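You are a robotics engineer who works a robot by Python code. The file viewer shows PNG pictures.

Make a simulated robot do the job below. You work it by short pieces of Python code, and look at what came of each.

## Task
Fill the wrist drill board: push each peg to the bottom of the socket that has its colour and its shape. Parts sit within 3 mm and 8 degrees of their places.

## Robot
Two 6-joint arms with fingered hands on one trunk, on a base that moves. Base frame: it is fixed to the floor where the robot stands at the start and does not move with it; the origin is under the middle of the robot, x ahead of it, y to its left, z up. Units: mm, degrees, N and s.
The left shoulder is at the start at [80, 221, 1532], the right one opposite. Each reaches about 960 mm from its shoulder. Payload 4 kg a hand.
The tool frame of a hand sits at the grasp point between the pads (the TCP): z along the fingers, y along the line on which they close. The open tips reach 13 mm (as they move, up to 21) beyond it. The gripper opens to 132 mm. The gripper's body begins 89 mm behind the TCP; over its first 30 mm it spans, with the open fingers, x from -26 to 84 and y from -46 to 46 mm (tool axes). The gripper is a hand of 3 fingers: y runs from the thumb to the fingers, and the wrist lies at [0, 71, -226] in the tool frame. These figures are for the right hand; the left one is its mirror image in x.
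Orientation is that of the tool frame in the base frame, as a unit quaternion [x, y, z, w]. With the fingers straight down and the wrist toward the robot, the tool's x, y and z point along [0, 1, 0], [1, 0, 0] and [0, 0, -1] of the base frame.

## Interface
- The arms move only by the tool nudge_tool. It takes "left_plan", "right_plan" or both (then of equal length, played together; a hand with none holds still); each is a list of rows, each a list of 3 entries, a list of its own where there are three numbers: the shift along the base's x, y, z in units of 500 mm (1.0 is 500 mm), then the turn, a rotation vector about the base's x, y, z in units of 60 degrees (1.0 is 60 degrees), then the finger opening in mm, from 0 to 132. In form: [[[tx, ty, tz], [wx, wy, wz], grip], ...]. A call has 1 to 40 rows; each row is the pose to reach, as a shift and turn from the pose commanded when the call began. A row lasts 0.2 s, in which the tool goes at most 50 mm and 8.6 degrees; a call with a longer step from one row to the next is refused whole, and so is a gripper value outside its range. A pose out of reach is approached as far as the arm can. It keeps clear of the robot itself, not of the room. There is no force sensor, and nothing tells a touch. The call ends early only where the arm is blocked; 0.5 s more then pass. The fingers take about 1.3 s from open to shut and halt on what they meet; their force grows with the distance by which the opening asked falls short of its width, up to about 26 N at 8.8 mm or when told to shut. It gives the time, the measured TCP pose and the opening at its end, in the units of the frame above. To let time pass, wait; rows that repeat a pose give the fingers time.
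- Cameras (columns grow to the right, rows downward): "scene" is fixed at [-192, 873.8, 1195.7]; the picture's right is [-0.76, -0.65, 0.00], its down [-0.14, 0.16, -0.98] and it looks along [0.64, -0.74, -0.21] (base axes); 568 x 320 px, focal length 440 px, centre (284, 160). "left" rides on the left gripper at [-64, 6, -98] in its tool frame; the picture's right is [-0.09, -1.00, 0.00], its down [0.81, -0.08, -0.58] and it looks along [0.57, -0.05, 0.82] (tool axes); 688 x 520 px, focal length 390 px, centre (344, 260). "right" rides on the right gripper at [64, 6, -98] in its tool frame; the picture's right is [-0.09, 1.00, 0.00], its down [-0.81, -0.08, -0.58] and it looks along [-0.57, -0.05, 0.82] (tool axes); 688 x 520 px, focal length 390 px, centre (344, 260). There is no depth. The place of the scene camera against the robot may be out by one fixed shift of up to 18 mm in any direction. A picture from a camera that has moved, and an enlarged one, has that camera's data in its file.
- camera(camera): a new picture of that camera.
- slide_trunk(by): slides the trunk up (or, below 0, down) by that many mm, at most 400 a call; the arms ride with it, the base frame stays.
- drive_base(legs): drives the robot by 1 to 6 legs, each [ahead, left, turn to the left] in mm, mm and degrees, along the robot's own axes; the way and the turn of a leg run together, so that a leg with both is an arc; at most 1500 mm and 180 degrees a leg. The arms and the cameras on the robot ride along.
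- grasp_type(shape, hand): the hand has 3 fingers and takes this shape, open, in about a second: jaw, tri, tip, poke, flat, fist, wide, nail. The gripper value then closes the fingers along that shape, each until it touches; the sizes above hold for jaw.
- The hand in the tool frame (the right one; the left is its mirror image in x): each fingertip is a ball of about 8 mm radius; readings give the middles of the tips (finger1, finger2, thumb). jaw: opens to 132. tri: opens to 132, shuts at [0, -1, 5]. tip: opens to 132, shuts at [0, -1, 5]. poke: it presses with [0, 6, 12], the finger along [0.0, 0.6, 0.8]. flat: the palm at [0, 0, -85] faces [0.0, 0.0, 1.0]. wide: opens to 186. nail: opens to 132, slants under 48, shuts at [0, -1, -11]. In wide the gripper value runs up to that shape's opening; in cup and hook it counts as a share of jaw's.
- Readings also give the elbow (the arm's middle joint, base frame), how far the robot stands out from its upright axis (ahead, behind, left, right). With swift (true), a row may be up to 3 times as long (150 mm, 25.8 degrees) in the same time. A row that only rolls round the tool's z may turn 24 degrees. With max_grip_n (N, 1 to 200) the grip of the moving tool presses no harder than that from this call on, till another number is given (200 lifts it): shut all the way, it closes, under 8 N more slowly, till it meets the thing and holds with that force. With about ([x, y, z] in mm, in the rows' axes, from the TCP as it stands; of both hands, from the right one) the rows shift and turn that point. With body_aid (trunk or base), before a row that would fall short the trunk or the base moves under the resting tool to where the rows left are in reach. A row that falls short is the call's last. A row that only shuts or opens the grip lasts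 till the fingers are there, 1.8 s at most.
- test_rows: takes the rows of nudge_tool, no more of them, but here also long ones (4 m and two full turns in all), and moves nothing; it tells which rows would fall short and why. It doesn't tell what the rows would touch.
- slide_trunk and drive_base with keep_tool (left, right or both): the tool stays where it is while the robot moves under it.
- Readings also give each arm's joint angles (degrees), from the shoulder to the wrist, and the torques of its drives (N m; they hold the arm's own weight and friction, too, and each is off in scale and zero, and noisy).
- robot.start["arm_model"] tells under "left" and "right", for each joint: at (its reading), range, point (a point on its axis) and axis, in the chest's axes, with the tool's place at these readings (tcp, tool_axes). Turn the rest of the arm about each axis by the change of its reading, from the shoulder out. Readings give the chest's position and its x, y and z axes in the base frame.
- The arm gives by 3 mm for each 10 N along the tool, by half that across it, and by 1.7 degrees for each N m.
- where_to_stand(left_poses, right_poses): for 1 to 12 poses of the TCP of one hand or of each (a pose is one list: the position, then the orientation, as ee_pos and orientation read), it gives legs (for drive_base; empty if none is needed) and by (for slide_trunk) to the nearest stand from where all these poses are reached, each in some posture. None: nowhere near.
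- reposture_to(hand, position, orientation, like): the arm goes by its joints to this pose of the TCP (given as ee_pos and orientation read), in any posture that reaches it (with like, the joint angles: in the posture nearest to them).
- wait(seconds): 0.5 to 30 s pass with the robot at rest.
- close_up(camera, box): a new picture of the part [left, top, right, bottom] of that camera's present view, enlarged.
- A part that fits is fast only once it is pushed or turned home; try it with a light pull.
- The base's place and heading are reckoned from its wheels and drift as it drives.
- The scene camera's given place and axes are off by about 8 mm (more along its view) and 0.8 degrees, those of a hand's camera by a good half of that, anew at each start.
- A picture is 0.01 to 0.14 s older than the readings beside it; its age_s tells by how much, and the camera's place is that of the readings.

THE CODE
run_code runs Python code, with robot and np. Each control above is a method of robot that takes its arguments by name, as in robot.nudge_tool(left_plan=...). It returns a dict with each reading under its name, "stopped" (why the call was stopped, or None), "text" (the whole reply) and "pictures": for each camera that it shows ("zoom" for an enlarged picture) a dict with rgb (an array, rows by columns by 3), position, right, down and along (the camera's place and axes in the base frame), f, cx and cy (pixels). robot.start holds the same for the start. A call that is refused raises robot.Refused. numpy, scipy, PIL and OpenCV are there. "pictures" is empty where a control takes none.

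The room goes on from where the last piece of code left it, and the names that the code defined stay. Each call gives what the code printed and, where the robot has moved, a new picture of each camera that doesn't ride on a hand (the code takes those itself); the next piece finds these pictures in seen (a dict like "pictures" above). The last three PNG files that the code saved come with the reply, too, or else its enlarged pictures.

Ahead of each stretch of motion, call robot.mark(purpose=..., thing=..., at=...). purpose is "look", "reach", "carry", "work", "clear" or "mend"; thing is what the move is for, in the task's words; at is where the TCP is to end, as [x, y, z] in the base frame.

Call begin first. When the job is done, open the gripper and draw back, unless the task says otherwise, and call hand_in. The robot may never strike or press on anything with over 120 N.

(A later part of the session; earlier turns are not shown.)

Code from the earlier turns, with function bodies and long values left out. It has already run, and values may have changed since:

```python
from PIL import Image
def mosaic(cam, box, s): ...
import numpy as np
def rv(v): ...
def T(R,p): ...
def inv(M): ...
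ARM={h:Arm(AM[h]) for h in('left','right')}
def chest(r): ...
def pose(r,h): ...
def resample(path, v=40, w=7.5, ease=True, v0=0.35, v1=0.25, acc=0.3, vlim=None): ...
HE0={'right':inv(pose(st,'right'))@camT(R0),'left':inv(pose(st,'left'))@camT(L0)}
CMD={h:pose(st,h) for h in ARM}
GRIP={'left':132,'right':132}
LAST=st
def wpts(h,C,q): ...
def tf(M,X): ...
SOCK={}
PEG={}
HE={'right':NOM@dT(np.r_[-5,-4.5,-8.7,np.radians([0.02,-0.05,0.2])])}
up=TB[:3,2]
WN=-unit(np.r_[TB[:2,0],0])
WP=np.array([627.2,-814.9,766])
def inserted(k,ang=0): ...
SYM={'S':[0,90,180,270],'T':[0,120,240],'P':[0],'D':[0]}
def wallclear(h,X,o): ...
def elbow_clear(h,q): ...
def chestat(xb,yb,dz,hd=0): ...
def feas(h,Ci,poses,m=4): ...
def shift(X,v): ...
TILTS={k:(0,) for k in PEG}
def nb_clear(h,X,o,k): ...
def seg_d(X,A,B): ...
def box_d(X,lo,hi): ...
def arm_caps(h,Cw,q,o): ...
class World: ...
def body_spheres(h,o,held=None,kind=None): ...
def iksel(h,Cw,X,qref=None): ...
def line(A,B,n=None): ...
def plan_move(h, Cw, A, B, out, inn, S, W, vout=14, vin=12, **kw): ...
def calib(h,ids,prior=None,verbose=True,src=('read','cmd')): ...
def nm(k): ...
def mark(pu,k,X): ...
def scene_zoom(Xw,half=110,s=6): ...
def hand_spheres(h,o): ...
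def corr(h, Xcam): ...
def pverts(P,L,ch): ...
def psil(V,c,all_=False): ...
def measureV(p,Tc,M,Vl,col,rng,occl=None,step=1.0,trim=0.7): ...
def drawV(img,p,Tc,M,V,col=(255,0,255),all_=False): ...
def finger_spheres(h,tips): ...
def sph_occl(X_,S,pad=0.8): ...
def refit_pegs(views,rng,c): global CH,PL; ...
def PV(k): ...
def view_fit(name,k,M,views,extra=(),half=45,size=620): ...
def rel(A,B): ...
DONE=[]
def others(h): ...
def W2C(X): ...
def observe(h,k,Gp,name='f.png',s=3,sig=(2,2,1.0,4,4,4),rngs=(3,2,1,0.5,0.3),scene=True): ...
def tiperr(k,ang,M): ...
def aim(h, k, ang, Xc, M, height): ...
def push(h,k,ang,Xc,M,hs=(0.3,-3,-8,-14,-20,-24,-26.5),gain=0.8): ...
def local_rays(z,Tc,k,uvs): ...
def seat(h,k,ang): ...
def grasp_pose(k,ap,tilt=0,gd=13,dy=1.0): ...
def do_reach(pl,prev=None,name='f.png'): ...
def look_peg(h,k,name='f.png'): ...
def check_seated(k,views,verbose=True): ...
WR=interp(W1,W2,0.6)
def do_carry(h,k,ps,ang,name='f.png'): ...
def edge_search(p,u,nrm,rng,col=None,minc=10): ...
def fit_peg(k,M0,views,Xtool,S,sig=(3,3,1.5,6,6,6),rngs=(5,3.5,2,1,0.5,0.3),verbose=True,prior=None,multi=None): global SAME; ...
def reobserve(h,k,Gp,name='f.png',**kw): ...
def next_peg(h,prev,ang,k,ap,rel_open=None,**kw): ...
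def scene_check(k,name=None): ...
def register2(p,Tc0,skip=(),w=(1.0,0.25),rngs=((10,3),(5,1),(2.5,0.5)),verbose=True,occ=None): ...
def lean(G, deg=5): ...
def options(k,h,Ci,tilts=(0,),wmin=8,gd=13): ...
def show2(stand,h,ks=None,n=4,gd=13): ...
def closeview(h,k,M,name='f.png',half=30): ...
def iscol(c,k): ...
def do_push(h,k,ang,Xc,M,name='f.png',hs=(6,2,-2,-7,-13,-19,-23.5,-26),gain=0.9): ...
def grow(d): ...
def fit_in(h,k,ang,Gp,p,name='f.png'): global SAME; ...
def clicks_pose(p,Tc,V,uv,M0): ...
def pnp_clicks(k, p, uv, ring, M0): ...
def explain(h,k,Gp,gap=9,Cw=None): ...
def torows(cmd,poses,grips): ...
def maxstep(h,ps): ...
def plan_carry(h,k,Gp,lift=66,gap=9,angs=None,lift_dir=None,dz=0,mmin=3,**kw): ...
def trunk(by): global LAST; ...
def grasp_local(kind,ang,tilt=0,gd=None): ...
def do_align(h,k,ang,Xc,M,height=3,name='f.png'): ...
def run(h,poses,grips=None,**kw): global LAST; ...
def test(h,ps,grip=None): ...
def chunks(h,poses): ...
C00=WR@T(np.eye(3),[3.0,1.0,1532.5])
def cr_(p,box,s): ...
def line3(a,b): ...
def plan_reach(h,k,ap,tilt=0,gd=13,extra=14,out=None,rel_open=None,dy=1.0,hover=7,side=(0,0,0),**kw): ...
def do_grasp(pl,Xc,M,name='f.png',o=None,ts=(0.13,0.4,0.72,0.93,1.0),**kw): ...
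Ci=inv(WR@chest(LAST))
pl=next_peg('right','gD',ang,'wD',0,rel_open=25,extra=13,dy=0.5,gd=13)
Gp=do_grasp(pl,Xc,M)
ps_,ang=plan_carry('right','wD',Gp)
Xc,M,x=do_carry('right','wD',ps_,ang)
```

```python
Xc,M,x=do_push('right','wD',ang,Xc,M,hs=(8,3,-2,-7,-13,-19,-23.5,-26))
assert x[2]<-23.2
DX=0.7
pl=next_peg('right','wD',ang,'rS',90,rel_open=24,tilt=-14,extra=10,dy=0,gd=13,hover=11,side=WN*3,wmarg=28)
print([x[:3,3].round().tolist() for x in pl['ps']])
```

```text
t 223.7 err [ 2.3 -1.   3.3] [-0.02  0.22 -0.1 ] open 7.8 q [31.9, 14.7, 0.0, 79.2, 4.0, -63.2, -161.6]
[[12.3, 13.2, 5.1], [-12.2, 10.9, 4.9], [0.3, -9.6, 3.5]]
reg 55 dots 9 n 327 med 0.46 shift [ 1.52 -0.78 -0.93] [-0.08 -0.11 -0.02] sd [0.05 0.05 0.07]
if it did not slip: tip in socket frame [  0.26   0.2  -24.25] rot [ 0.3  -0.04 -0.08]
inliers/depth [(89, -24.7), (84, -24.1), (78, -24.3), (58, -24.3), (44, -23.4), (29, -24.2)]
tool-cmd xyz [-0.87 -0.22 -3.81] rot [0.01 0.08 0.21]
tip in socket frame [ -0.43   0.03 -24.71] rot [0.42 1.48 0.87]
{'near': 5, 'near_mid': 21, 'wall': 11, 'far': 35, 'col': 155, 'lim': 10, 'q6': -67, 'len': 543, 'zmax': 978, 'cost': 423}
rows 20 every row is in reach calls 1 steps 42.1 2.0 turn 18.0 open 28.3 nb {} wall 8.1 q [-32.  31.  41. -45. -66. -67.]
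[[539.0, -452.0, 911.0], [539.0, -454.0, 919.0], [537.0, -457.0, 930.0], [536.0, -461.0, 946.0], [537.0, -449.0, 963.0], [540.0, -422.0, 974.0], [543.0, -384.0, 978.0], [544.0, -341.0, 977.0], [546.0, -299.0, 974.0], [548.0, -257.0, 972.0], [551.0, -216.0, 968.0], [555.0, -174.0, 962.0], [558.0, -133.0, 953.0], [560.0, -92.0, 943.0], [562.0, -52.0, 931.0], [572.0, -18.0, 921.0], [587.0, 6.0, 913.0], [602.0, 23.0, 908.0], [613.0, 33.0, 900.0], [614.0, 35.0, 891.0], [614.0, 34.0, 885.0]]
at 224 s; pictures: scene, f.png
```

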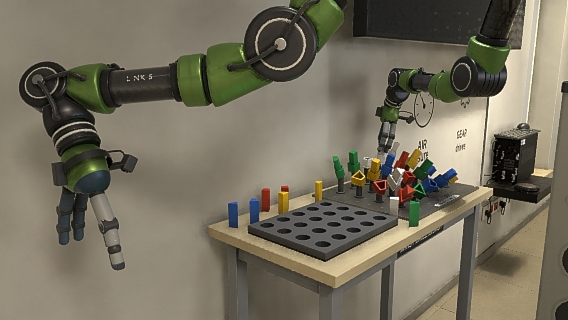

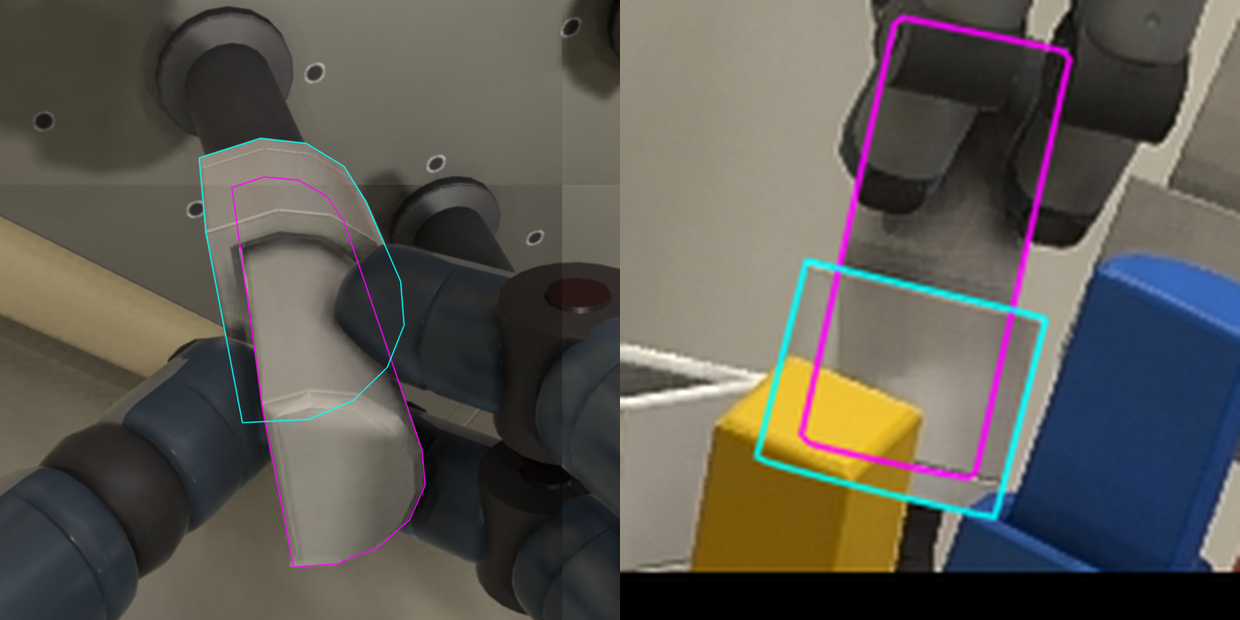

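```python
Xc,M=do_reach(pl,'wD','g.png'); scene_check('wD')
assert np.linalg.norm(M[:3,3]-PEG['rS'][:3,3])<2.5
Gp=do_grasp(pl,Xc,M,ts=(0.1,0.3,0.55,0.78,0.94,1.0)); print(Gp.round(2)); DX=0
explain('right','rS',Gp)
```

```text
t 224.9 err [ 1.4 -0.5  1.7] [ 0.08  0.26 -0.09] open 25.1 q [31.9, 14.6, 0.0, 79.0, 4.1, -63.0, -161.6]
t 229.4 err [0.4 1.5 0.3] [0.24 0.14 0.06] open 27.8 q [-32.5, 26.2, 0.0, 55.7, -42.1, -74.0, -74.4]
reg 56 dots 0 n 407 med 0.32 shift [ 0.41  0.65 -0.77] [ 0.17 -0.11 -0.07] sd [0.06 0.09 0.04]
peg fit n [228] inl 228 med [0.019] sd [0.02 0.1  0.1 ] [0.07 0.04 0.14]
tool-cmd xyz [-0.97  1.26 -0.76] rot [-0.18  0.17  0.02] | peg moved xyz [ 0.05  0.36 -0.35] rot [ 0.04 -0.05 -0.4 ]
seated wD inl 85 top offset [-0.05 -0.    0.3 ] [ 0.  -0.1 -0.4]
t 232.9 err [0.8 2.1 1.3] [-0.14  0.2  -0.06] open 15.2 q [-32.4, 30.2, 0.0, 42.2, -44.9, -67.4, -67.1]
[[12.3, 15.4, 4.5], [-12.1, 8.4, 2.5], [-0.1, -11.8, 1.5]]
reg 57 dots 0 n 232 med 0.43 shift [-0.95  0.33  0.1 ] [ 0.17 -0.11 -0.09] sd [0.05 0.05 0.03]
starts [(np.int64(235), 0.0), (np.int64(233), 0.0), (np.int64(233), 0.0), (np.int64(233), 0.0), (np.int64(232), 0.0), (np.int64(190), 0.8), (np.int64(86), 4.7)]
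peg fit n [183, 114] inl 242 med [0.037, 0.05] sd [0.02 0.09 0.05] [0.11 0.04 0.17]
tool-cmd xyz [-1.88  0.18 -0.73] rot [0.15 0.42 0.05] | slip xyz [-4.02 -4.19  1.73] rot [ 5.45 -8.58 13.17]
[[ -0.25  -0.96  -0.13   0.59]
 [ -0.96   0.23   0.14   6.21]
 [ -0.1    0.16  -0.98 -15.37]
 [  0.     0.     0.     1.  ]]
0 [[44.0, -26.0, 106.0, 54.0, -33.0, 141.0], [44.0, -26.0, 106.0, -126.0, 33.0, -39.0]] wall 223
0 [[-132.0, -78.0, 114.0, -30.0, -94.0, 6.0], [-132.0, -78.0, 114.0, 150.0, 94.0, -174.0], [48.0, -30.0, 114.0, 52.0, -39.0, 143.0], [48.0, -30.0, 114.0, -128.0, 39.0, -37.0]] wall 245
90 [[44.0, -18.0, 105.0, 51.0, -82.0, 68.0], [44.0, -18.0, 105.0, -129.0, 82.0, -112.0]] wall 222
90 [[48.0, -21.0, 113.0, 51.0, -88.0, 70.0], [48.0, -21.0, 113.0, -129.0, 88.0, -110.0]] wall 244
180 [[31.0, -19.0, 108.0, 9.0, -95.0, 3.0], [31.0, -19.0, 108.0, -171.0, 95.0, -177.0]] wall 232
180 [[33.0, -22.0, 117.0, 9.0, -101.0, 1.0], [33.0, -22.0, 117.0, -171.0, 101.0, -179.0]] wall 254
270 [[27.0, -26.0, 109.0, -25.0, -56.0, -63.0], [27.0, -26.0, 109.0, 155.0, 56.0, 117.0]] wall 233
270 [[30.0, -31.0, 118.0, -22.0, -59.0, -68.0], [30.0, -31.0, 118.0, 158.0, 59.0, 112.0]] wall 255
at 233 s; pictures: scene, g.png, f.png
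```

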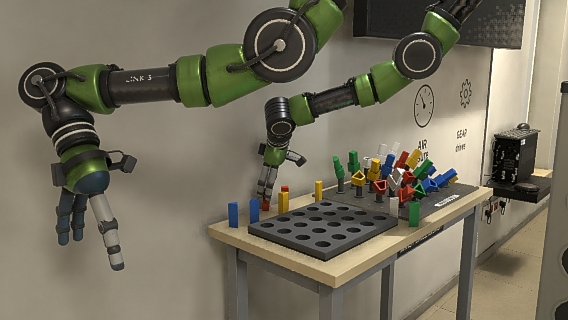

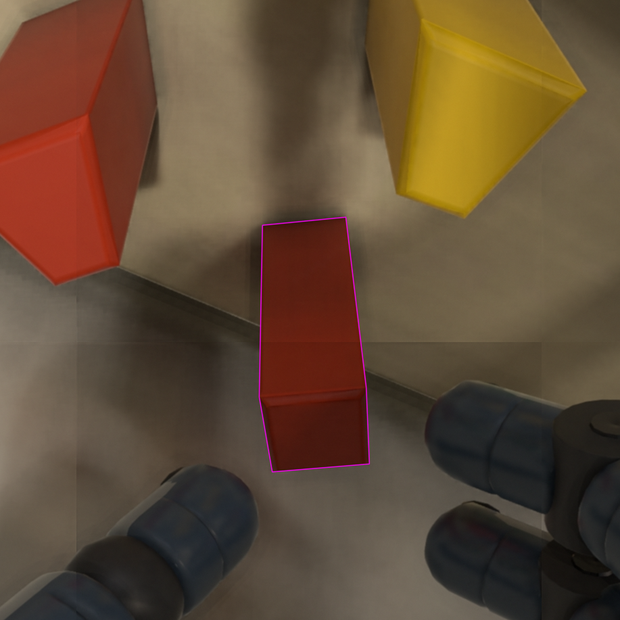

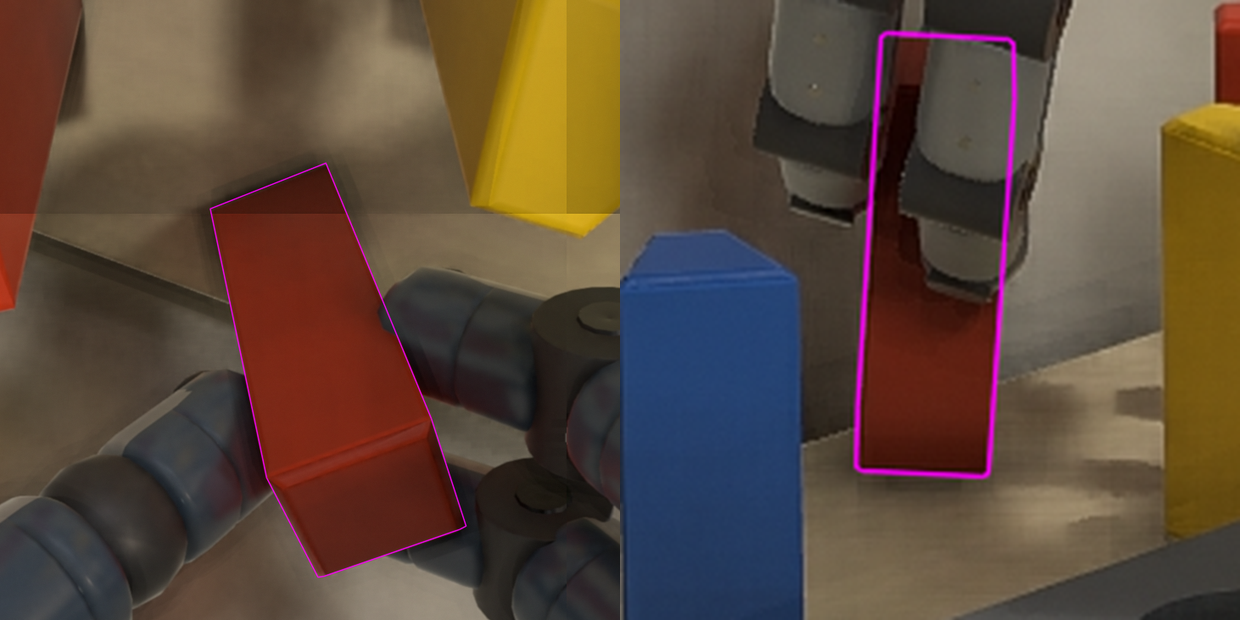

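```python
Cw=WR@chest(LAST); ax=SOCK['rS'][:3,2]
for a in(90,180):
    out=[]
    for rx,ry in((0,0),(-4,0),(4,0),(0,4),(0,-4)):
        Cn=T(np.eye(3),[0,0,5]); g=Cn@T(rv(np.radians([rx,ry,0])),[0,0,0])@inv(Cn)@Gp; X=inserted('rS',a)@inv(g)
        out.append([round(elbow_clear('right',iksel('right',Cw,shift(X,ax*d)))) for d in(0,33,43)])
    print(a,out)
```

```text
90 [[107, 93, 90], [114, 101, 98], [101, 87, 83], [121, 107, 103], [94, 81, 78]]
180 [[103, 86, 81], [118, 102, 97], [88, 71, 66], [105, 88, 83], [102, 86, 81]]
at 233 s; pictures: none, as the robot has not moved
```

```python
ps_,ang=plan_carry('right','rS',Gp,lift=66,lift_dir=up+0.15*WN,angs=[90],gap=9)
print(test('right',ps_)); print([x[:3,3].round().tolist() for x in ps_[::2]])
Xc,M,x=do_carry('right','rS',ps_,ang)
```

```text
option 90 q [ 44. -18. 105.  51. -82.  68.] margin 27 wall 222
{'near': 5, 'near_mid': 22, 'wall': 20, 'far': 161, 'col': 14, 'lim': 12, 'q6': -78, 'len': 487, 'zmax': 961, 'cost': 2490}
ang 90 rows 37 every row is in reach calls 2 steps 19.9 8.0 turn 107.0 near at bottom {}
every row is in reach calls 2 steps 19.9 8.0 turn 107.0
[[617.0, 33.0, 856.0], [612.0, 33.0, 887.0], [602.0, 28.0, 923.0], [579.0, 3.0, 934.0], [555.0, -24.0, 940.0], [534.0, -51.0, 944.0], [513.0, -80.0, 945.0], [494.0, -108.0, 947.0], [474.0, -136.0, 950.0], [455.0, -163.0, 954.0], [436.0, -190.0, 957.0], [418.0, -216.0, 960.0], [405.0, -241.0, 961.0], [397.0, -265.0, 961.0], [391.0, -289.0, 958.0], [384.0, -313.0, 952.0], [372.0, -334.0, 942.0], [359.0, -351.0, 928.0], [364.0, -354.0, 914.0]]
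t 242.4 err [ 1.2 -0.3  2.8] [-0.29 -0.05  0.26] open 12.7 q [46.6, -20.8, 0.0, 112.0, 50.7, -87.1, 69.3]
[[11.7, 15.7, 3.9], [-11.6, 9.3, 3.3], [0.6, -11.3, 2.1]]
reg 58 dots 9 n 588 med 0.28 shift [ 0.31 -0.14  0.95] [0.04 0.06 0.16] sd [0.05 0.06 0.03]
starts [(np.int64(213), 0.0), (np.int64(212), 0.0), (np.int64(207), 0.0), (np.int64(205), 0.0), (np.int64(205), 0.0), (np.int64(204), 0.0), (np.int64(204), 0.0)]
peg fit n [133, 144] inl 212 med [0.04, 0.104] sd [0.03 0.07 0.04] [0.09 0.05 0.16]
tool-cmd xyz [ 1.61 -0.43 -1.33] rot [-0.26  0.19 -0.24] | slip xyz [ 0.46 -0.22 -0.48] rot [-1.3   4.63  3.42]
tip in socket frame [-3.1  -3.29  9.75] rot [-1.4   4.89  3.72]
at 242 s; pictures: scene, f.png
```

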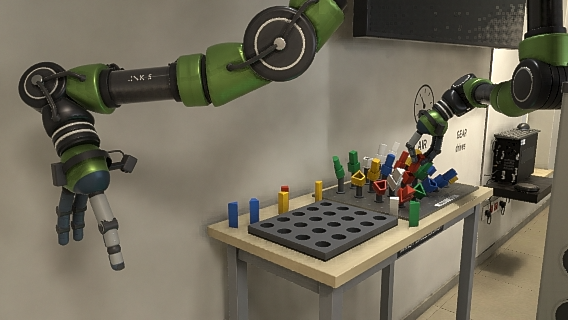

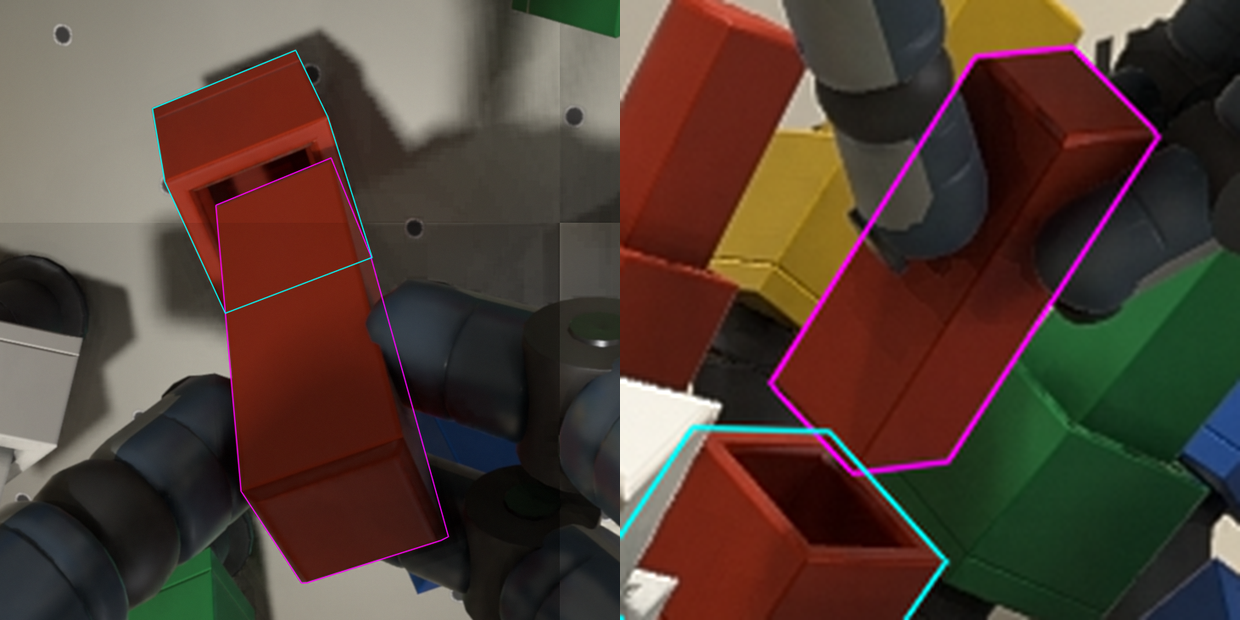

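```python
Ys=[aim('right','rS',ang,Xc,M,z) for z in(8,3,-12,-26,10,22)]
print([round(elbow_clear('right',iksel('right',chest(LAST),Y))) for Y in Ys]); print(test('right',Ys))
Xc,M,x=do_align('right','rS',ang,Xc,M,name='g.png')
assert np.hypot(*x[:2])<2 and np.degrees(np.linalg.norm(x[3:]))<2
Xc,M,x=do_push('right','rS',ang,Xc,M,hs=(1,-2,-7,-13,-19,-23.5,-26),gain=0.7)
```

```text
[109, 111, 117, 123, 108, 104]
every row is in reach calls 1 steps 36.0 6.3 turn 6.0
t 243.4 err [0.8 0.6 1.9] [-0.28  0.19 -0.23] open 12.7 q [49.7, -18.4, 0.0, 108.1, 55.2, -90.7, 70.4]
[[11.7, 15.7, 3.9], [-11.6, 9.3, 3.3], [0.6, -11.3, 2.1]]
reg 59 dots 8 n 596 med 0.34 shift [ 0.17  0.27 -0.26] [ 0.06 -0.01 -0.16] sd [0.05 0.05 0.03]
starts [(np.int64(212), 0.0), (np.int64(211), 0.1), (np.int64(211), 0.0), (np.int64(211), 0.0), (np.int64(211), 0.0), (np.int64(210), 0.0), (np.int64(210), 0.0)]
peg fit n [136, 141] inl 209 med [0.029, 0.14] sd [0.03 0.07 0.04] [0.09 0.04 0.16]
tool-cmd xyz [ 0.84 -1.22 -1.79] rot [-0.3   0.13 -0.  ] | slip xyz [ 0.1   0.18 -0.11] rot [-0.06  0.17 -0.25]
tip in socket frame [0.69 0.58 3.4 ] rot [ 0.    0.23 -0.49]
t 245.4 err [-0.2  1.   3.1] [-0.35  0.24  0.  ] open 14.0 q [47.5, -16.1, 0.0, 102.3, 55.2, -87.2, 68.5]
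[[11.7, 15.7, 3.9], [-11.7, 8.0, 4.1], [-0.9, -12.9, 1.4]]
reg 60 dots 7 n 572 med 0.41 shift [ 0.63 -0.36 -0.66] [ 0.11 -0.06 -0.03] sd [0.04 0.04 0.02]
if it did not slip: tip in socket frame [-1.700e-01 -2.000e-02 -2.466e+01] rot [ 0.03  0.09 -0.03]
inliers/depth [(113, -24.1), (112, -24.2), (112, -24.2), (112, -24.1), (95, -24.2), (62, -24.0)]
tool-cmd xyz [ 0.91 -0.85 -3.14] rot [-0.35  0.11 -0.11]
tip in socket frame [  0.06   0.33 -24.14] rot [ 0.44 -0.49  0.17]
at 245 s; pictures: scene, g.png, f.png
```

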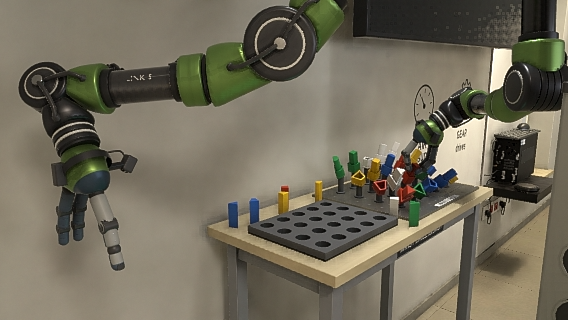

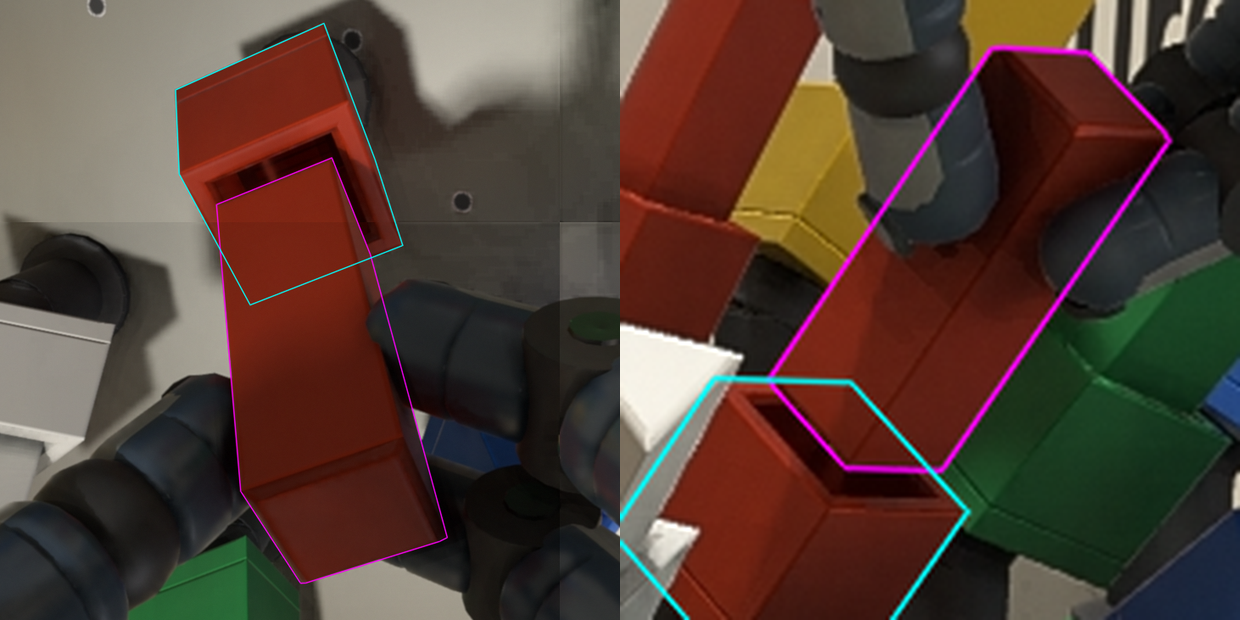

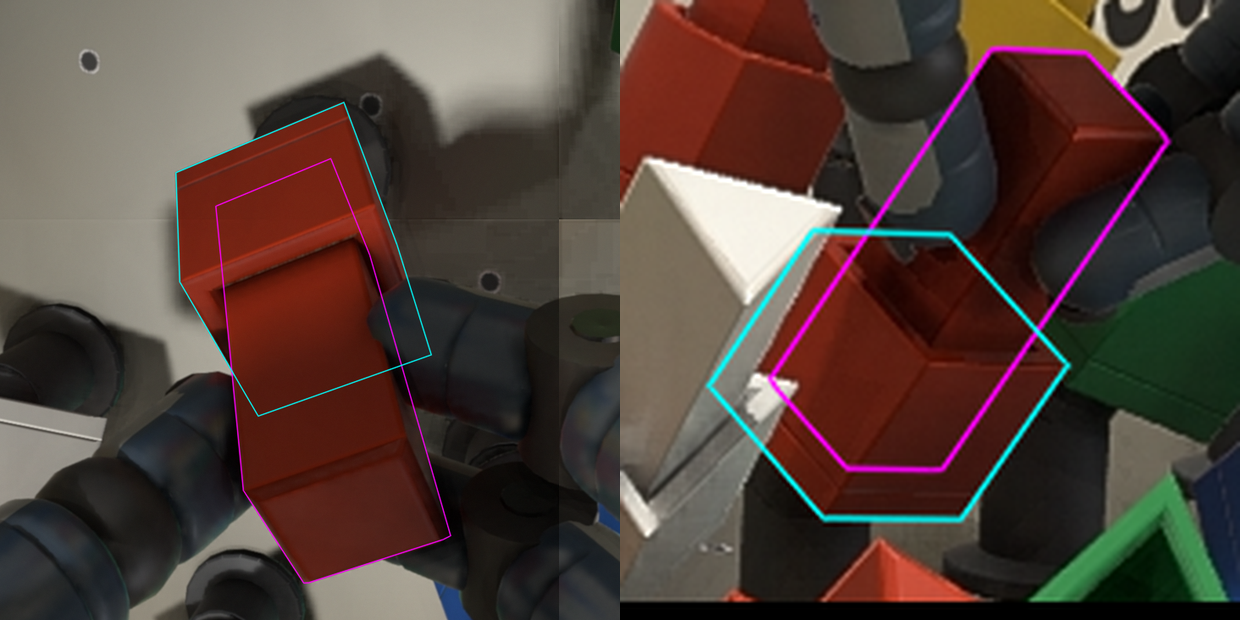

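```python
seat('right','rS',ang)
rest=[k for k in PEG if k not in DONE]; print(rest)
TILTS.update({k:(0,) for k in rest}); TILTS['rP']=(0,8)
def hands(k,stand):
    Ci=inv(chestat(*stand)); return {h[0]:round(max(o['m'] for o in os_)) for h in ARM for os_ in [[o for o in options(k,h,Ci,TILTS[k]) if not(k[1]=='T' and o['rev'])]] if os_}
print({k:hands(k,(0,0,-20)) for k in rest})
for xb in(-80,-40,0,40,80):
    for yb in(-150,-200,-250,-300,-350,-400):
        r_={k:hands(k,(xb,yb,-20)) for k in('bT','yD','wP')}
        if all(r_.values()): print(xb,yb,{k:hands(k,(xb,yb,-20)) for k in rest})
```

```text
['bT', 'bP', 'yP', 'rP', 'yD', 'gT', 'wP']
{'bT': {}, 'bP': {'l': 22}, 'yP': {'l': 18}, 'rP': {'l': 27}, 'yD': {}, 'gT': {'l': 26, 'r': 5}, 'wP': {}}
0 -350 {'bT': {'l': 14}, 'bP': {'l': 32}, 'yP': {}, 'rP': {}, 'yD': {'l': 14}, 'gT': {'l': 24, 'r': 26}, 'wP': {'r': 27}}
40 -300 {'bT': {'l': 16}, 'bP': {'l': 19}, 'yP': {}, 'rP': {'l': 27}, 'yD': {'r': 3}, 'gT': {'l': 23, 'r': 20}, 'wP': {'r': 23}}
40 -350 {'bT': {'l': 11}, 'bP': {'l': 20}, 'yP': {}, 'rP': {}, 'yD': {'l': 14, 'r': 5}, 'gT': {'l': 20, 'r': 19}, 'wP': {'r': 26}}
40 -400 {'bT': {'l': 7}, 'bP': {'l': 21}, 'yP': {}, 'rP': {}, 'yD': {'l': 5}, 'gT': {'r': 19}, 'wP': {'r': 30}}
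80 -300 {'bT': {'l': 18}, 'bP': {'l': 10}, 'yP': {}, 'rP': {'l': 26}, 'yD': {'r': 2}, 'gT': {'l': 7, 'r': 12}, 'wP': {'r': 23}}
80 -350 {'bT': {'l': 13}, 'bP': {'l': 8}, 'yP': {}, 'rP': {}, 'yD': {'l': 9, 'r': 6}, 'gT': {'r': 13}, 'wP': {'r': 26}}
at 245 s; pictures: none, as the robot has not moved
```

```python
Cw=WR@chest(LAST)
for q in([62,22,75,0,-70,30],[70,20,75,0,-65,20]):
    q=np.radians(q); X=Cw@ARM['right'].fk(q); print(X[:3,3].round(),X[:3,2].round(2),wpts('right',Cw,q)[[2,4]].round().tolist())
qpark=np.radians([70,20,78,0,-68,10]); XP=Cw@ARM['right'].fk(qpark)
HE['left']=HE0['left'].copy(); HE['left'][:3,3]=[-64,6,-98]
print('left cmd vs read',rel(CMD['left'],pose(LAST,'left'))); print(robot.test_rows(left_plan=[[[0,0,0],[0,0,0],132]])['text'],tf(CMD['left'],LAST['left_fingertips']).round(1))
Wd=World(other=[(tf(WR,a),tf(WR,b),r) for a,b,r in others('right')])
path,vl,ix,info=plan_move('right',Cw,WR@CMD['right'],XP,SOCK['rS'][:3,2]*32,None,body_spheres('right',32),Wd,vout=16)
psR,_=resample([W2C(x) for x in path],44,8,vlim=vl); print(len(psR),test('right',psR),[x[:3,3].round().tolist() for x in psR[::2]])
_others=others
others=lambda h: arm_caps('right',chest(LAST),qpark,32)
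pl=plan_reach('left','gT',120,gd=13,extra=14,dy=1.0,hover=22); others=_others
print([x[:3,3].round().tolist() for x in pl['ps'][::2]])
```

```text
[ 363. -849. 1026.] [ 0.11 -0.9  -0.43] [[162.0, -375.0, 1181.0], [323.0, -679.0, 1185.0]]
[ 287. -880. 1021.] [ 0.1  -0.93 -0.36] [[135.0, -374.0, 1175.0], [253.0, -697.0, 1167.0]]
left cmd vs read xyz [ 0.2  -1.9   1.31] rot [-0.08 -0.08  0.  ]
every row is in reach
left fingertips at the last pose, as now bent (base frame): [[515.0, 581.0, 919.0], [515.0, 605.0, 919.0], [366.0, 593.0, 920.0]] [[517.1 580.5 918.8]
 [516.9 604.6 918.4]
 [368.1 593.5 919.8]]
{'near': 6, 'near_mid': 35, 'wall': 239, 'far': 183, 'col': 35, 'lim': 11, 'q6': -68, 'len': 551, 'zmax': 1041, 'cost': 563}
18 every row is in reach calls 1 steps 41.7 6.8 turn 87.0 [[377.0, -355.0, 889.0], [362.0, -355.0, 913.0], [349.0, -393.0, 940.0], [339.0, -469.0, 961.0], [332.0, -551.0, 977.0], [324.0, -633.0, 992.0], [317.0, -714.0, 1008.0], [309.0, -796.0, 1024.0], [303.0, -862.0, 1037.0]]
{'near': 21, 'near_mid': 21, 'wall': 92, 'far': 181, 'col': 46, 'lim': 0, 'q6': -66, 'len': 760, 'zmax': 923, 'cost': 1009}
rows 22 every row is in reach calls 1 steps 42.3 6.4 turn 84.0 open 24.2 nb {} wall 294.8 q [-54.  -7.  93.  30. -58. 128.]
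[[440.0, 579.0, 908.0], [422.0, 519.0, 868.0], [398.0, 440.0, 854.0], [373.0, 359.0, 858.0], [350.0, 279.0, 872.0], [329.0, 198.0, 886.0], [310.0, 116.0, 896.0], [291.0, 34.0, 904.0], [276.0, -44.0, 910.0], [267.0, -96.0, 912.0], [263.0, -117.0, 902.0]]
at 245 s; pictures: scene
```

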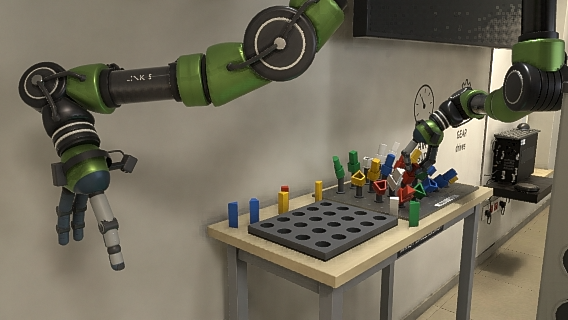

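```python
CMD['left']=shift(CMD['left'],[-2,0,0.3])
src=open('lib6.py').read().replace("arm.marg(qb)],7)","arm.marg(qb)],lmarg)").replace("wmarg=32)","wmarg=32,lmarg=7)"); open('lib6.py','w').write(src); exec(src)
def armdist(ql,qr,Cw,ol=30,orr=32):
    A=arm_caps('left',Cw,ql,ol); B=arm_caps('right',Cw,qr,orr); d=1e9
    for a,b,r in A:
        P=a+(b-a)*np.linspace(0,1,12)[:,None]; d=min(d,(seg_d(P,np.array([c[0] for c in B]),np.array([c[1] for c in B]))-np.array([c[2] for c in B])-r).min())
    return round(d)
Ci=inv(Cw); LQ={k:[o['qi'] for o in options(k,'left',Ci,(0,))] for k in('gT','bP','yP','rP')}
for q in([50,8,92,0,-75,0],[58,10,92,0,-75,0],[62,12,90,0,-72,-10],[66,14,88,0,-70,-10]):
    q=np.radians(q); X=Cw@ARM['right'].fk(q); print(X[:3,3].round(),wpts('right',Cw,q)[[2,4]].round().tolist(),{k:min(armdist(a,q,Cw) for a in v) for k,v in LQ.items()})
```

```text
[ 470. -685. 1011.] [[137.0, -289.0, 1148.0], [358.0, -551.0, 1170.0]] {'gT': -43, 'bP': -76, 'yP': 217, 'rP': 130}
[ 411. -750. 1033.] [[133.0, -307.0, 1151.0], [315.0, -597.0, 1186.0]] {'gT': -31, 'bP': -62, 'yP': 232, 'rP': 146}
[ 396. -781. 1045.] [[133.0, -321.0, 1155.0], [294.0, -624.0, 1190.0]] {'gT': -20, 'bP': -52, 'yP': 239, 'rP': 158}
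[ 363. -818. 1056.] [[131.0, -336.0, 1159.0], [270.0, -649.0, 1194.0]] {'gT': -7, 'bP': -41, 'yP': 248, 'rP': 171}
at 245 s; pictures: none, as the robot has not moved
```

```python
parks=[[50,8,92,0,-75,0],[62,14,88,0,-72,-10],[70,22,78,0,-68,-10],[75,35,70,0,-70,-10]]
for stand,ks in(((0,0,-20),('gT','bP','yP','rP')),((0,-335,-20),('gT','bP','bT','yD'))):
    Cs=chestat(*stand); print(stand)
    for k in ks:
        for o in options(k,'left',inv(Cs),(0,)):
            if o['rev'] and k[1]=='T': continue
            qq=iksel('left',Cs,shift(o['Y'],SOCK[k][:3,2]*43))
            print('  ',k,o['ap'],o['ai'],'m',round(o['m']),np.degrees(o['qp'][5]).round(),np.degrees(o['qi']).round(),[min(armdist(o['qi'],np.radians(q),Cs),armdist(qq,np.radians(q),Cs)) for q in parks])
```

```text
(0, 0, -20)
   gT 120 0 m 20 128.0 [-79.  18.  60. -23. -88.  32.] [-54, -13, 38, 124]
   gT 120 120 m 26 128.0 [-75.   4.  73.  -8. -24. 127.] [10, 53, 110, 190]
   gT 120 240 m 17 128.0 [-86.  16.  50. -86. -75. -49.] [5, 43, 95, 180]
   gT 240 0 m 19 -83.0 [-75.   4.  73.  -8. -24. 127.] [10, 53, 110, 190]
   gT 240 120 m 17 -83.0 [-86.  16.  50. -86. -75. -49.] [5, 43, 95, 180]
   gT 240 240 m 19 -83.0 [-79.  18.  60. -23. -88.  32.] [-54, -13, 38, 124]
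   bP 180 0 m 22 138.0 [-80.  33.  36. -15. -40. 124.] [-99, -73, -33, 50]
   yP 180 0 m 18 -138.0 [-38.  17.  68.  31. -90.  18.] [200, 221, 256, 269]
   rP 180 0 m 27 -89.0 [-52.   4.  84.   7. -82.  10.] [129, 163, 209, 269]
(0, -335, -20)
   gT 240 0 m 22 -127.0 [-23. -37. 105.  60. -44.  33.] [282, 282, 282, 282]
   gT 240 120 m 20 -127.0 [-72. -34.  97. -94. -62. -45.] [282, 282, 282, 282]
   gT 240 240 m 25 -127.0 [-56. -31. 108. -25. -77.  12.] [241, 282, 282, 282]
   bP 180 0 m 31 96.0 [-65. -23. 104.  -3. -50. 101.] [161, 205, 252, 282]
   bT 120 0 m 10 115.0 [ -72.   24.   50.  -48.  -61. -160.] [-54, -34, 3, 78]
   yD 180 0 m 16 -153.0 [ -85.   25.   38.  -69.  -71. -129.] [-44, -13, 30, 111]
at 245 s; pictures: none, as the robot has not moved
```

```python
import inspect
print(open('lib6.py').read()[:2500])
print(LAST['text'])
for h in CMD: print(h,CMD[h].round(2),GRIP[h],HE[h].round(3))
print(WR.round(4)); print(DONE)
for k in PEG:
    if k not in DONE: print(k,PEG[k][:3,3].round(1),np.degrees(np.arctan2(PEG[k][1,0],PEG[k][0,0])).round(1),'sock',SOCK[k][:3,3].round(1))
p=mosaic('scene',[0,0,568,320],3); Image.fromarray(p['rgb']).save('s.png')
```

```text
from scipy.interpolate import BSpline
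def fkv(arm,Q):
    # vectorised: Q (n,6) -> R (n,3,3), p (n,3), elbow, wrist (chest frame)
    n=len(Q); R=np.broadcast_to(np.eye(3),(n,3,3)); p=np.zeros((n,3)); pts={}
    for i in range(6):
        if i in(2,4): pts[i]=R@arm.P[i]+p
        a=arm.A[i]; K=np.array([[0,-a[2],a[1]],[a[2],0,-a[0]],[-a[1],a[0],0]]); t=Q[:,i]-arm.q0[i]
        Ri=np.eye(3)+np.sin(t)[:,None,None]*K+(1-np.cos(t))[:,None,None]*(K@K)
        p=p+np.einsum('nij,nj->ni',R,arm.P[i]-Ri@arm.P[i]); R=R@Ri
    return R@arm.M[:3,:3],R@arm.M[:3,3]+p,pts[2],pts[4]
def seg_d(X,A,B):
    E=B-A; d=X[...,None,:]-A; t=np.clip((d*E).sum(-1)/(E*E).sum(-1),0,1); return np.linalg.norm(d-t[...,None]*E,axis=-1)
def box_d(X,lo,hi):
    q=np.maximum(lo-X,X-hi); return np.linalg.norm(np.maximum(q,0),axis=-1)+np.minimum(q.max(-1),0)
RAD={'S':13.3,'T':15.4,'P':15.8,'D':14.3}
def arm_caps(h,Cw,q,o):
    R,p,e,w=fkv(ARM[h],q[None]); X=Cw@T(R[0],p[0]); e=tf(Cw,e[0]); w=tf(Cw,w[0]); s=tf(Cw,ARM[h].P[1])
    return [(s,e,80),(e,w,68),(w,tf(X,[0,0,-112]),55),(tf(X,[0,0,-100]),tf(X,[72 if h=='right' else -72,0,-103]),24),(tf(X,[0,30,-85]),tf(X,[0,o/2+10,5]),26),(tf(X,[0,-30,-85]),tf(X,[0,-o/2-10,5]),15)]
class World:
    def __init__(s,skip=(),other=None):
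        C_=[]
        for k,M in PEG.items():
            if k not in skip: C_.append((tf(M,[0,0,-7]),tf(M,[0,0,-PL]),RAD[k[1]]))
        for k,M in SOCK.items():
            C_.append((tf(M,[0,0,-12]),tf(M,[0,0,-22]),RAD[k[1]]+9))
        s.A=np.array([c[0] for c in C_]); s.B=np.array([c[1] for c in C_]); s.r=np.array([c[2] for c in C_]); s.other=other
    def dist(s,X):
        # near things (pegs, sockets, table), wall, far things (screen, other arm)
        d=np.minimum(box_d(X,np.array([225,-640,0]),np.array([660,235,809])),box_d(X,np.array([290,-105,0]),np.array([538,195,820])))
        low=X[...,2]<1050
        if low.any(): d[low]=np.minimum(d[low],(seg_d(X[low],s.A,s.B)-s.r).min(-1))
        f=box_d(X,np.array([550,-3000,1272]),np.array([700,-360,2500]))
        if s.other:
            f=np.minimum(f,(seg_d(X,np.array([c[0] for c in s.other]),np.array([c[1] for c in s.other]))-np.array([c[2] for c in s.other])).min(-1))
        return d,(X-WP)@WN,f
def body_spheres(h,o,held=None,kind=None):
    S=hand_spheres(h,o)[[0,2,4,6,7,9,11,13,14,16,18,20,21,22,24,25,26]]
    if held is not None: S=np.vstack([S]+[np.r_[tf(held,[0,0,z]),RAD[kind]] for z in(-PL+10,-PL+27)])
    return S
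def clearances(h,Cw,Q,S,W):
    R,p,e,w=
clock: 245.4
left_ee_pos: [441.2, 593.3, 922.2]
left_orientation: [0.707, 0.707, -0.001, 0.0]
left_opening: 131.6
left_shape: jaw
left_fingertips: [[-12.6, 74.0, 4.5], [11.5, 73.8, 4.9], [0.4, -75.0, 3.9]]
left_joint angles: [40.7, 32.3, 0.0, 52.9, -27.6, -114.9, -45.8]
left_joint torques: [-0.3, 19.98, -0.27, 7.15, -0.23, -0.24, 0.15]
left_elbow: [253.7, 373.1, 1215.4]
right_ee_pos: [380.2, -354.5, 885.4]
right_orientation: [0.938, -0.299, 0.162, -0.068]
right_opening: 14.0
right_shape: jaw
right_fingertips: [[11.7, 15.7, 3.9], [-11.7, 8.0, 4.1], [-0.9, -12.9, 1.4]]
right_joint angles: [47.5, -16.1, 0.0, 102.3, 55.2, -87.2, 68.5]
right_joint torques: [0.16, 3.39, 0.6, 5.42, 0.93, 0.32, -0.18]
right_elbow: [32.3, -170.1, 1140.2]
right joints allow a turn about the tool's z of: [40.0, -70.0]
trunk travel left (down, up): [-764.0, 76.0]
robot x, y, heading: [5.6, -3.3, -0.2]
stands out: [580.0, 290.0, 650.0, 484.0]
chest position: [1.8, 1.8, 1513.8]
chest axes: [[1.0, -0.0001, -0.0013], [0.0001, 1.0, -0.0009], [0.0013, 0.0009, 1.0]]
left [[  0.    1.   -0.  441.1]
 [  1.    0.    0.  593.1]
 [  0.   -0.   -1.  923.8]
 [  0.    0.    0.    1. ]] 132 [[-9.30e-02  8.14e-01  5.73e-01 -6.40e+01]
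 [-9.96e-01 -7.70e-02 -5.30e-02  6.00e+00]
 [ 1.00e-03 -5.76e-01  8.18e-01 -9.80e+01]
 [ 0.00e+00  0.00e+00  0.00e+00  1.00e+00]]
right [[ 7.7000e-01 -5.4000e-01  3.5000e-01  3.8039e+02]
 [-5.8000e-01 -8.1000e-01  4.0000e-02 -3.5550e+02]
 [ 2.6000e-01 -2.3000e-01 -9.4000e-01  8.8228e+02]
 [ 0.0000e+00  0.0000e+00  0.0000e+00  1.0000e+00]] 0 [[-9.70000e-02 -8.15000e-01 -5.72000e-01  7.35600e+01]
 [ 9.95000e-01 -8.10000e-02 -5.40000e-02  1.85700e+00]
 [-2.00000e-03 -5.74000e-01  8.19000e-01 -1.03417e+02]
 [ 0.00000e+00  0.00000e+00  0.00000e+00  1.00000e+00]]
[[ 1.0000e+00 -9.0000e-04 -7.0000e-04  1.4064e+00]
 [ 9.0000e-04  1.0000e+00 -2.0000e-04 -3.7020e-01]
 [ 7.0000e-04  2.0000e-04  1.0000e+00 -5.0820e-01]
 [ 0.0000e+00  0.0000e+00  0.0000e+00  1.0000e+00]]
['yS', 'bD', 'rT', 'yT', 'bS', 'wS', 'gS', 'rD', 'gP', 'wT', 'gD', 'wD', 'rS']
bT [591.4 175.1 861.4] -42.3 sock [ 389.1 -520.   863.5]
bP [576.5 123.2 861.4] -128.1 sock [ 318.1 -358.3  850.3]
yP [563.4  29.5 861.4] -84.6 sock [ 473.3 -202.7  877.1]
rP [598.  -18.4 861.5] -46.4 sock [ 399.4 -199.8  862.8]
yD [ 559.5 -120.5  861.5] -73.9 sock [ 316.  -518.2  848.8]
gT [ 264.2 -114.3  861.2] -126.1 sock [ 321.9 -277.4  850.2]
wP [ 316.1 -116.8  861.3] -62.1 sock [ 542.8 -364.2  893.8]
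at 245 s; pictures: s.png
```

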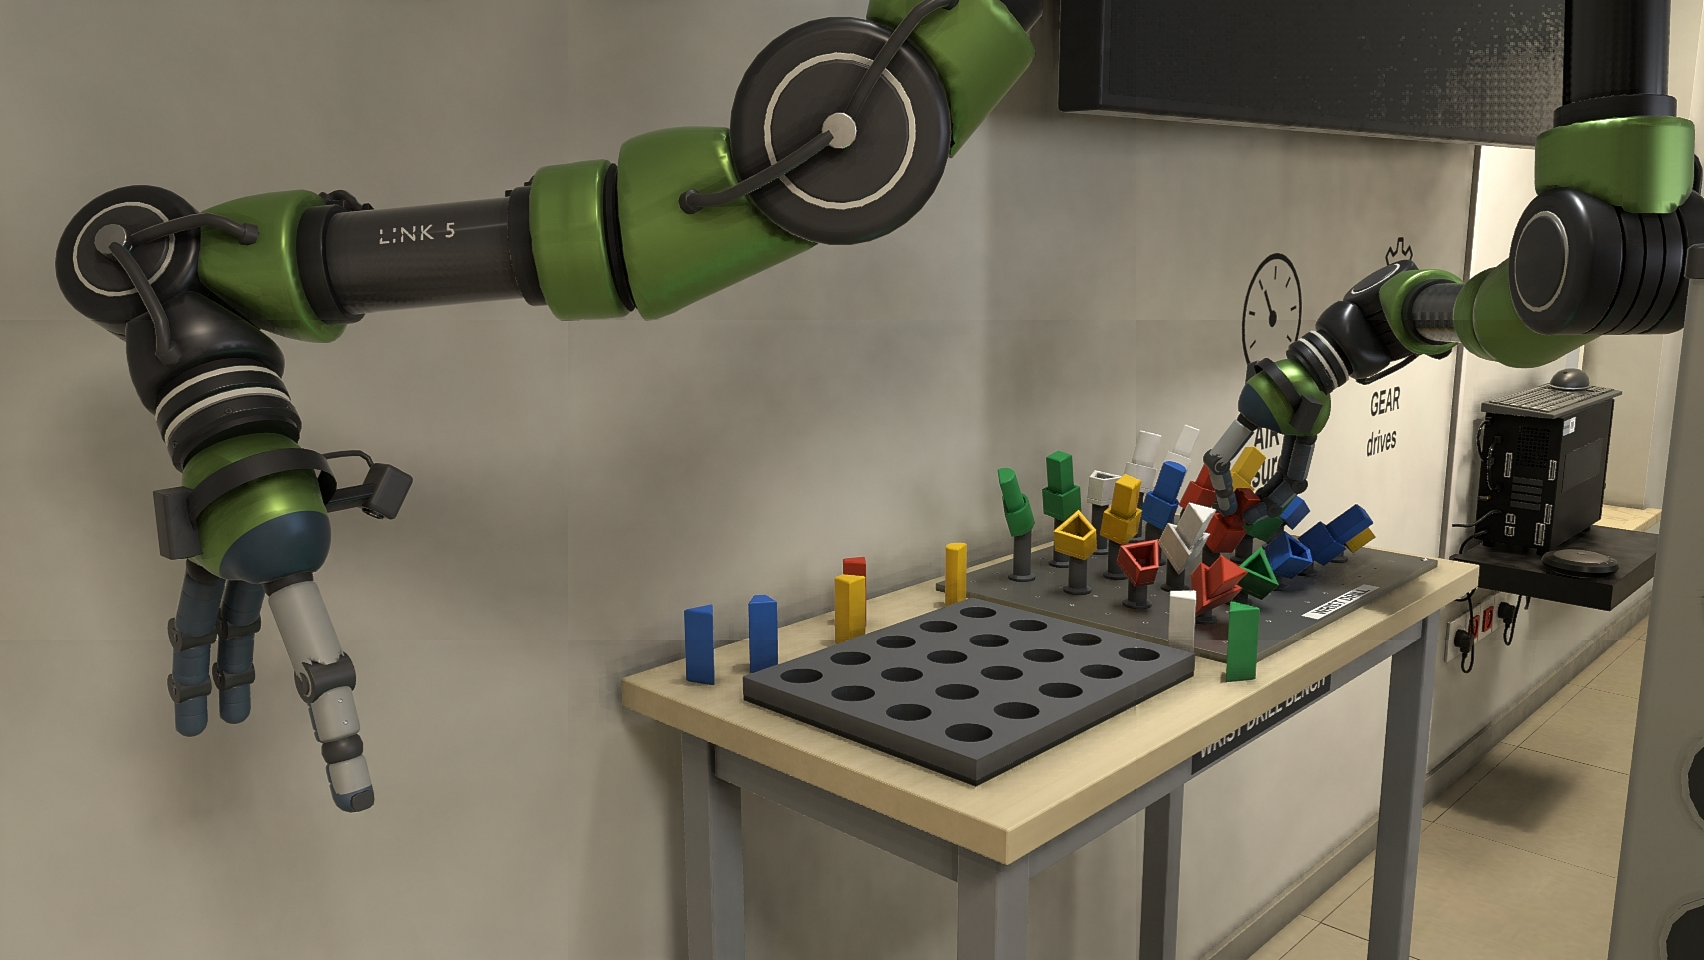

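```python
print(C00.round(1)); print((WR@chest(LAST)).round(2))
show2((0,0,-20),'left'); show2((0,0,-20),'right')
show2((0,-335,-20),'left'); show2((0,-335,-20),'right')
print([n for n in ['pl','psR','qpark'] if n in globals()])
print(np.degrees(ARM['left'].lim).round(),np.degrees(ARM['right'].lim).round())
print(WP,WN)
import linecache
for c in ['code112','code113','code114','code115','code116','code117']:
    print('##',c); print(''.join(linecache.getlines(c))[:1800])
```

```text
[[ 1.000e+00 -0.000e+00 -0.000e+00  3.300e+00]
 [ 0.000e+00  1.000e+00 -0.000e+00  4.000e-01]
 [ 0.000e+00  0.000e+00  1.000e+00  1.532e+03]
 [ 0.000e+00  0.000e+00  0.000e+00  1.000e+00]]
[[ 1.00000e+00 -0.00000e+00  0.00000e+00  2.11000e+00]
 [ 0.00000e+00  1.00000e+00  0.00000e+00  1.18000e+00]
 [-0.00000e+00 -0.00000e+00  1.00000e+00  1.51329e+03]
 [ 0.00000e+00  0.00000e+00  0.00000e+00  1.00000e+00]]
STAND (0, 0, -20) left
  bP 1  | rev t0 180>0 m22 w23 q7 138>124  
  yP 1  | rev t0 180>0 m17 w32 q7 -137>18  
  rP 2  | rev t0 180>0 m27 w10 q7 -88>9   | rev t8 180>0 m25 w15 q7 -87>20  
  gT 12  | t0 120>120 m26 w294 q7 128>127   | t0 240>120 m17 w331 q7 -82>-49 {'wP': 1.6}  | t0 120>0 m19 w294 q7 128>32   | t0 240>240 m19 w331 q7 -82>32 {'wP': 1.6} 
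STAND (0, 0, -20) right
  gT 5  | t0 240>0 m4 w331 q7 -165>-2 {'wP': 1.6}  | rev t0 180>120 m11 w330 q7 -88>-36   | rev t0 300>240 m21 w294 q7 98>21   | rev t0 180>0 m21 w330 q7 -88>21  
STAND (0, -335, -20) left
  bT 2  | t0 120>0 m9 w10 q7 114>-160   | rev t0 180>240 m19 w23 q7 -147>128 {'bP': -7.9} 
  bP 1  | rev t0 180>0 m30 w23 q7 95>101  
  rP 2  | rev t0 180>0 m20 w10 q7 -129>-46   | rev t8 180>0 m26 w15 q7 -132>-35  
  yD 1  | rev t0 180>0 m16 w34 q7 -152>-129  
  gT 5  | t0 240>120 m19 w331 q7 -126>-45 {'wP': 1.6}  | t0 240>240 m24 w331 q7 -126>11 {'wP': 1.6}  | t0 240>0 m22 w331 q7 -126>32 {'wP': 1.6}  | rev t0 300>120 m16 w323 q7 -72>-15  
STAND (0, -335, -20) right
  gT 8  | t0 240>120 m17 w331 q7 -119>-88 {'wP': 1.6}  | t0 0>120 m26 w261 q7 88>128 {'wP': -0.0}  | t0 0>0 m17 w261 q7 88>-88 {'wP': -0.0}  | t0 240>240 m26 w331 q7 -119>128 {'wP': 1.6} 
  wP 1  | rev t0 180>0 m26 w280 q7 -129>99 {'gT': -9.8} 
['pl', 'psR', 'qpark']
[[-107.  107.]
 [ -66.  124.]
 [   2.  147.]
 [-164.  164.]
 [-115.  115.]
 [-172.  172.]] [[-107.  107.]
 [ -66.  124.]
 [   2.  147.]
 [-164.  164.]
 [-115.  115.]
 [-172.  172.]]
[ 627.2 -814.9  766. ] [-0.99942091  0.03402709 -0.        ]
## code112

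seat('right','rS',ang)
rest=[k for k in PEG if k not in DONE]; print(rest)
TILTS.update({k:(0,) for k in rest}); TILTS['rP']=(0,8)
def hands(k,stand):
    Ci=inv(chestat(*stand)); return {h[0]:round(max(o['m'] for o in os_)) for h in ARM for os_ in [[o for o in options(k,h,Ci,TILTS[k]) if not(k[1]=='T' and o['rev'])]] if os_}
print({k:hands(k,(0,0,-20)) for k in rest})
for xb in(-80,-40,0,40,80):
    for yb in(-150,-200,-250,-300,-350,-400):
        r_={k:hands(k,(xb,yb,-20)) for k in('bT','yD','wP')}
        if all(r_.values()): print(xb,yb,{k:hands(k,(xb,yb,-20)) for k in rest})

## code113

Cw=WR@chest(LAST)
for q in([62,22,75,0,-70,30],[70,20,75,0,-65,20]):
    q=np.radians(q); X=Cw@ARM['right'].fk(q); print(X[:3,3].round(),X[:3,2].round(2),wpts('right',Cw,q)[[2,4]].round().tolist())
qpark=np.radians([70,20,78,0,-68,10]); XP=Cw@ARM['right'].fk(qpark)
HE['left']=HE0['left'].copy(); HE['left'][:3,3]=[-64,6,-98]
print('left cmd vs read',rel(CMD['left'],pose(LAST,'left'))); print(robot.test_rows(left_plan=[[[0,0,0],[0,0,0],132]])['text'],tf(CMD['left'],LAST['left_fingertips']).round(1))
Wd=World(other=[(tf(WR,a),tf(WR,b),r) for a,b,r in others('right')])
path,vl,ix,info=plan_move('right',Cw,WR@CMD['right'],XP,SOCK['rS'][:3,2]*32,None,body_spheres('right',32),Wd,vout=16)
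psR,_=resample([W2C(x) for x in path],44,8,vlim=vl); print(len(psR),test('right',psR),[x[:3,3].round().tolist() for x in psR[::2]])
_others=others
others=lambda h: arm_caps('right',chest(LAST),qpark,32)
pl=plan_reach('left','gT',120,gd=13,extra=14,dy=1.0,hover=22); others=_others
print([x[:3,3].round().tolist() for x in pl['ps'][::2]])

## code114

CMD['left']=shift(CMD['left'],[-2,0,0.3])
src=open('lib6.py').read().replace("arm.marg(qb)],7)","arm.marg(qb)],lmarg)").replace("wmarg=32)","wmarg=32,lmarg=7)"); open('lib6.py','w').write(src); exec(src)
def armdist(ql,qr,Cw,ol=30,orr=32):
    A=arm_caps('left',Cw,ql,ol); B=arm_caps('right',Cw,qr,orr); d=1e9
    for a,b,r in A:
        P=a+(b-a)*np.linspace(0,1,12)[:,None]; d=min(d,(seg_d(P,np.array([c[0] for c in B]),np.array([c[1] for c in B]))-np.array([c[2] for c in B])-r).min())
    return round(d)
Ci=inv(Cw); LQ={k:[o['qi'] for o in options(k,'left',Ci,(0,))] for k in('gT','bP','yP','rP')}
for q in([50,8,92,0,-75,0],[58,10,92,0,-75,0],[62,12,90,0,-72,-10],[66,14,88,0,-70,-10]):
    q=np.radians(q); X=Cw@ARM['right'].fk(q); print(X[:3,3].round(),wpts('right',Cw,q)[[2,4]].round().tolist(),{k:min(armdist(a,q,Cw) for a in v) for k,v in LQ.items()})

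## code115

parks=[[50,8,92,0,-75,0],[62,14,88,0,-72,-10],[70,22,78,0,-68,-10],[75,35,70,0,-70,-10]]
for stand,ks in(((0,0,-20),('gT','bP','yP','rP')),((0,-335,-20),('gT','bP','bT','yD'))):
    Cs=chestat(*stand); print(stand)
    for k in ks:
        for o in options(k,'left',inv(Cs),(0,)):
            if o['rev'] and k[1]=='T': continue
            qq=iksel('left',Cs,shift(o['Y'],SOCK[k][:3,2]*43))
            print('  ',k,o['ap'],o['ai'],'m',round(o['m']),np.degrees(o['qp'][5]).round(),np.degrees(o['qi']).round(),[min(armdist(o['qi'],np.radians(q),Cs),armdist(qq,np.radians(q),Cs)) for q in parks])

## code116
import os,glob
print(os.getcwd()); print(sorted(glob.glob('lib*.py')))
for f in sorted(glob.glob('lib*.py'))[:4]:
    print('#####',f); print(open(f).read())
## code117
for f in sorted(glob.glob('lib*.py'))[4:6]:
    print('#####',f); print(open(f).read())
at 245 s; pictures: none, as the robot has not moved
```

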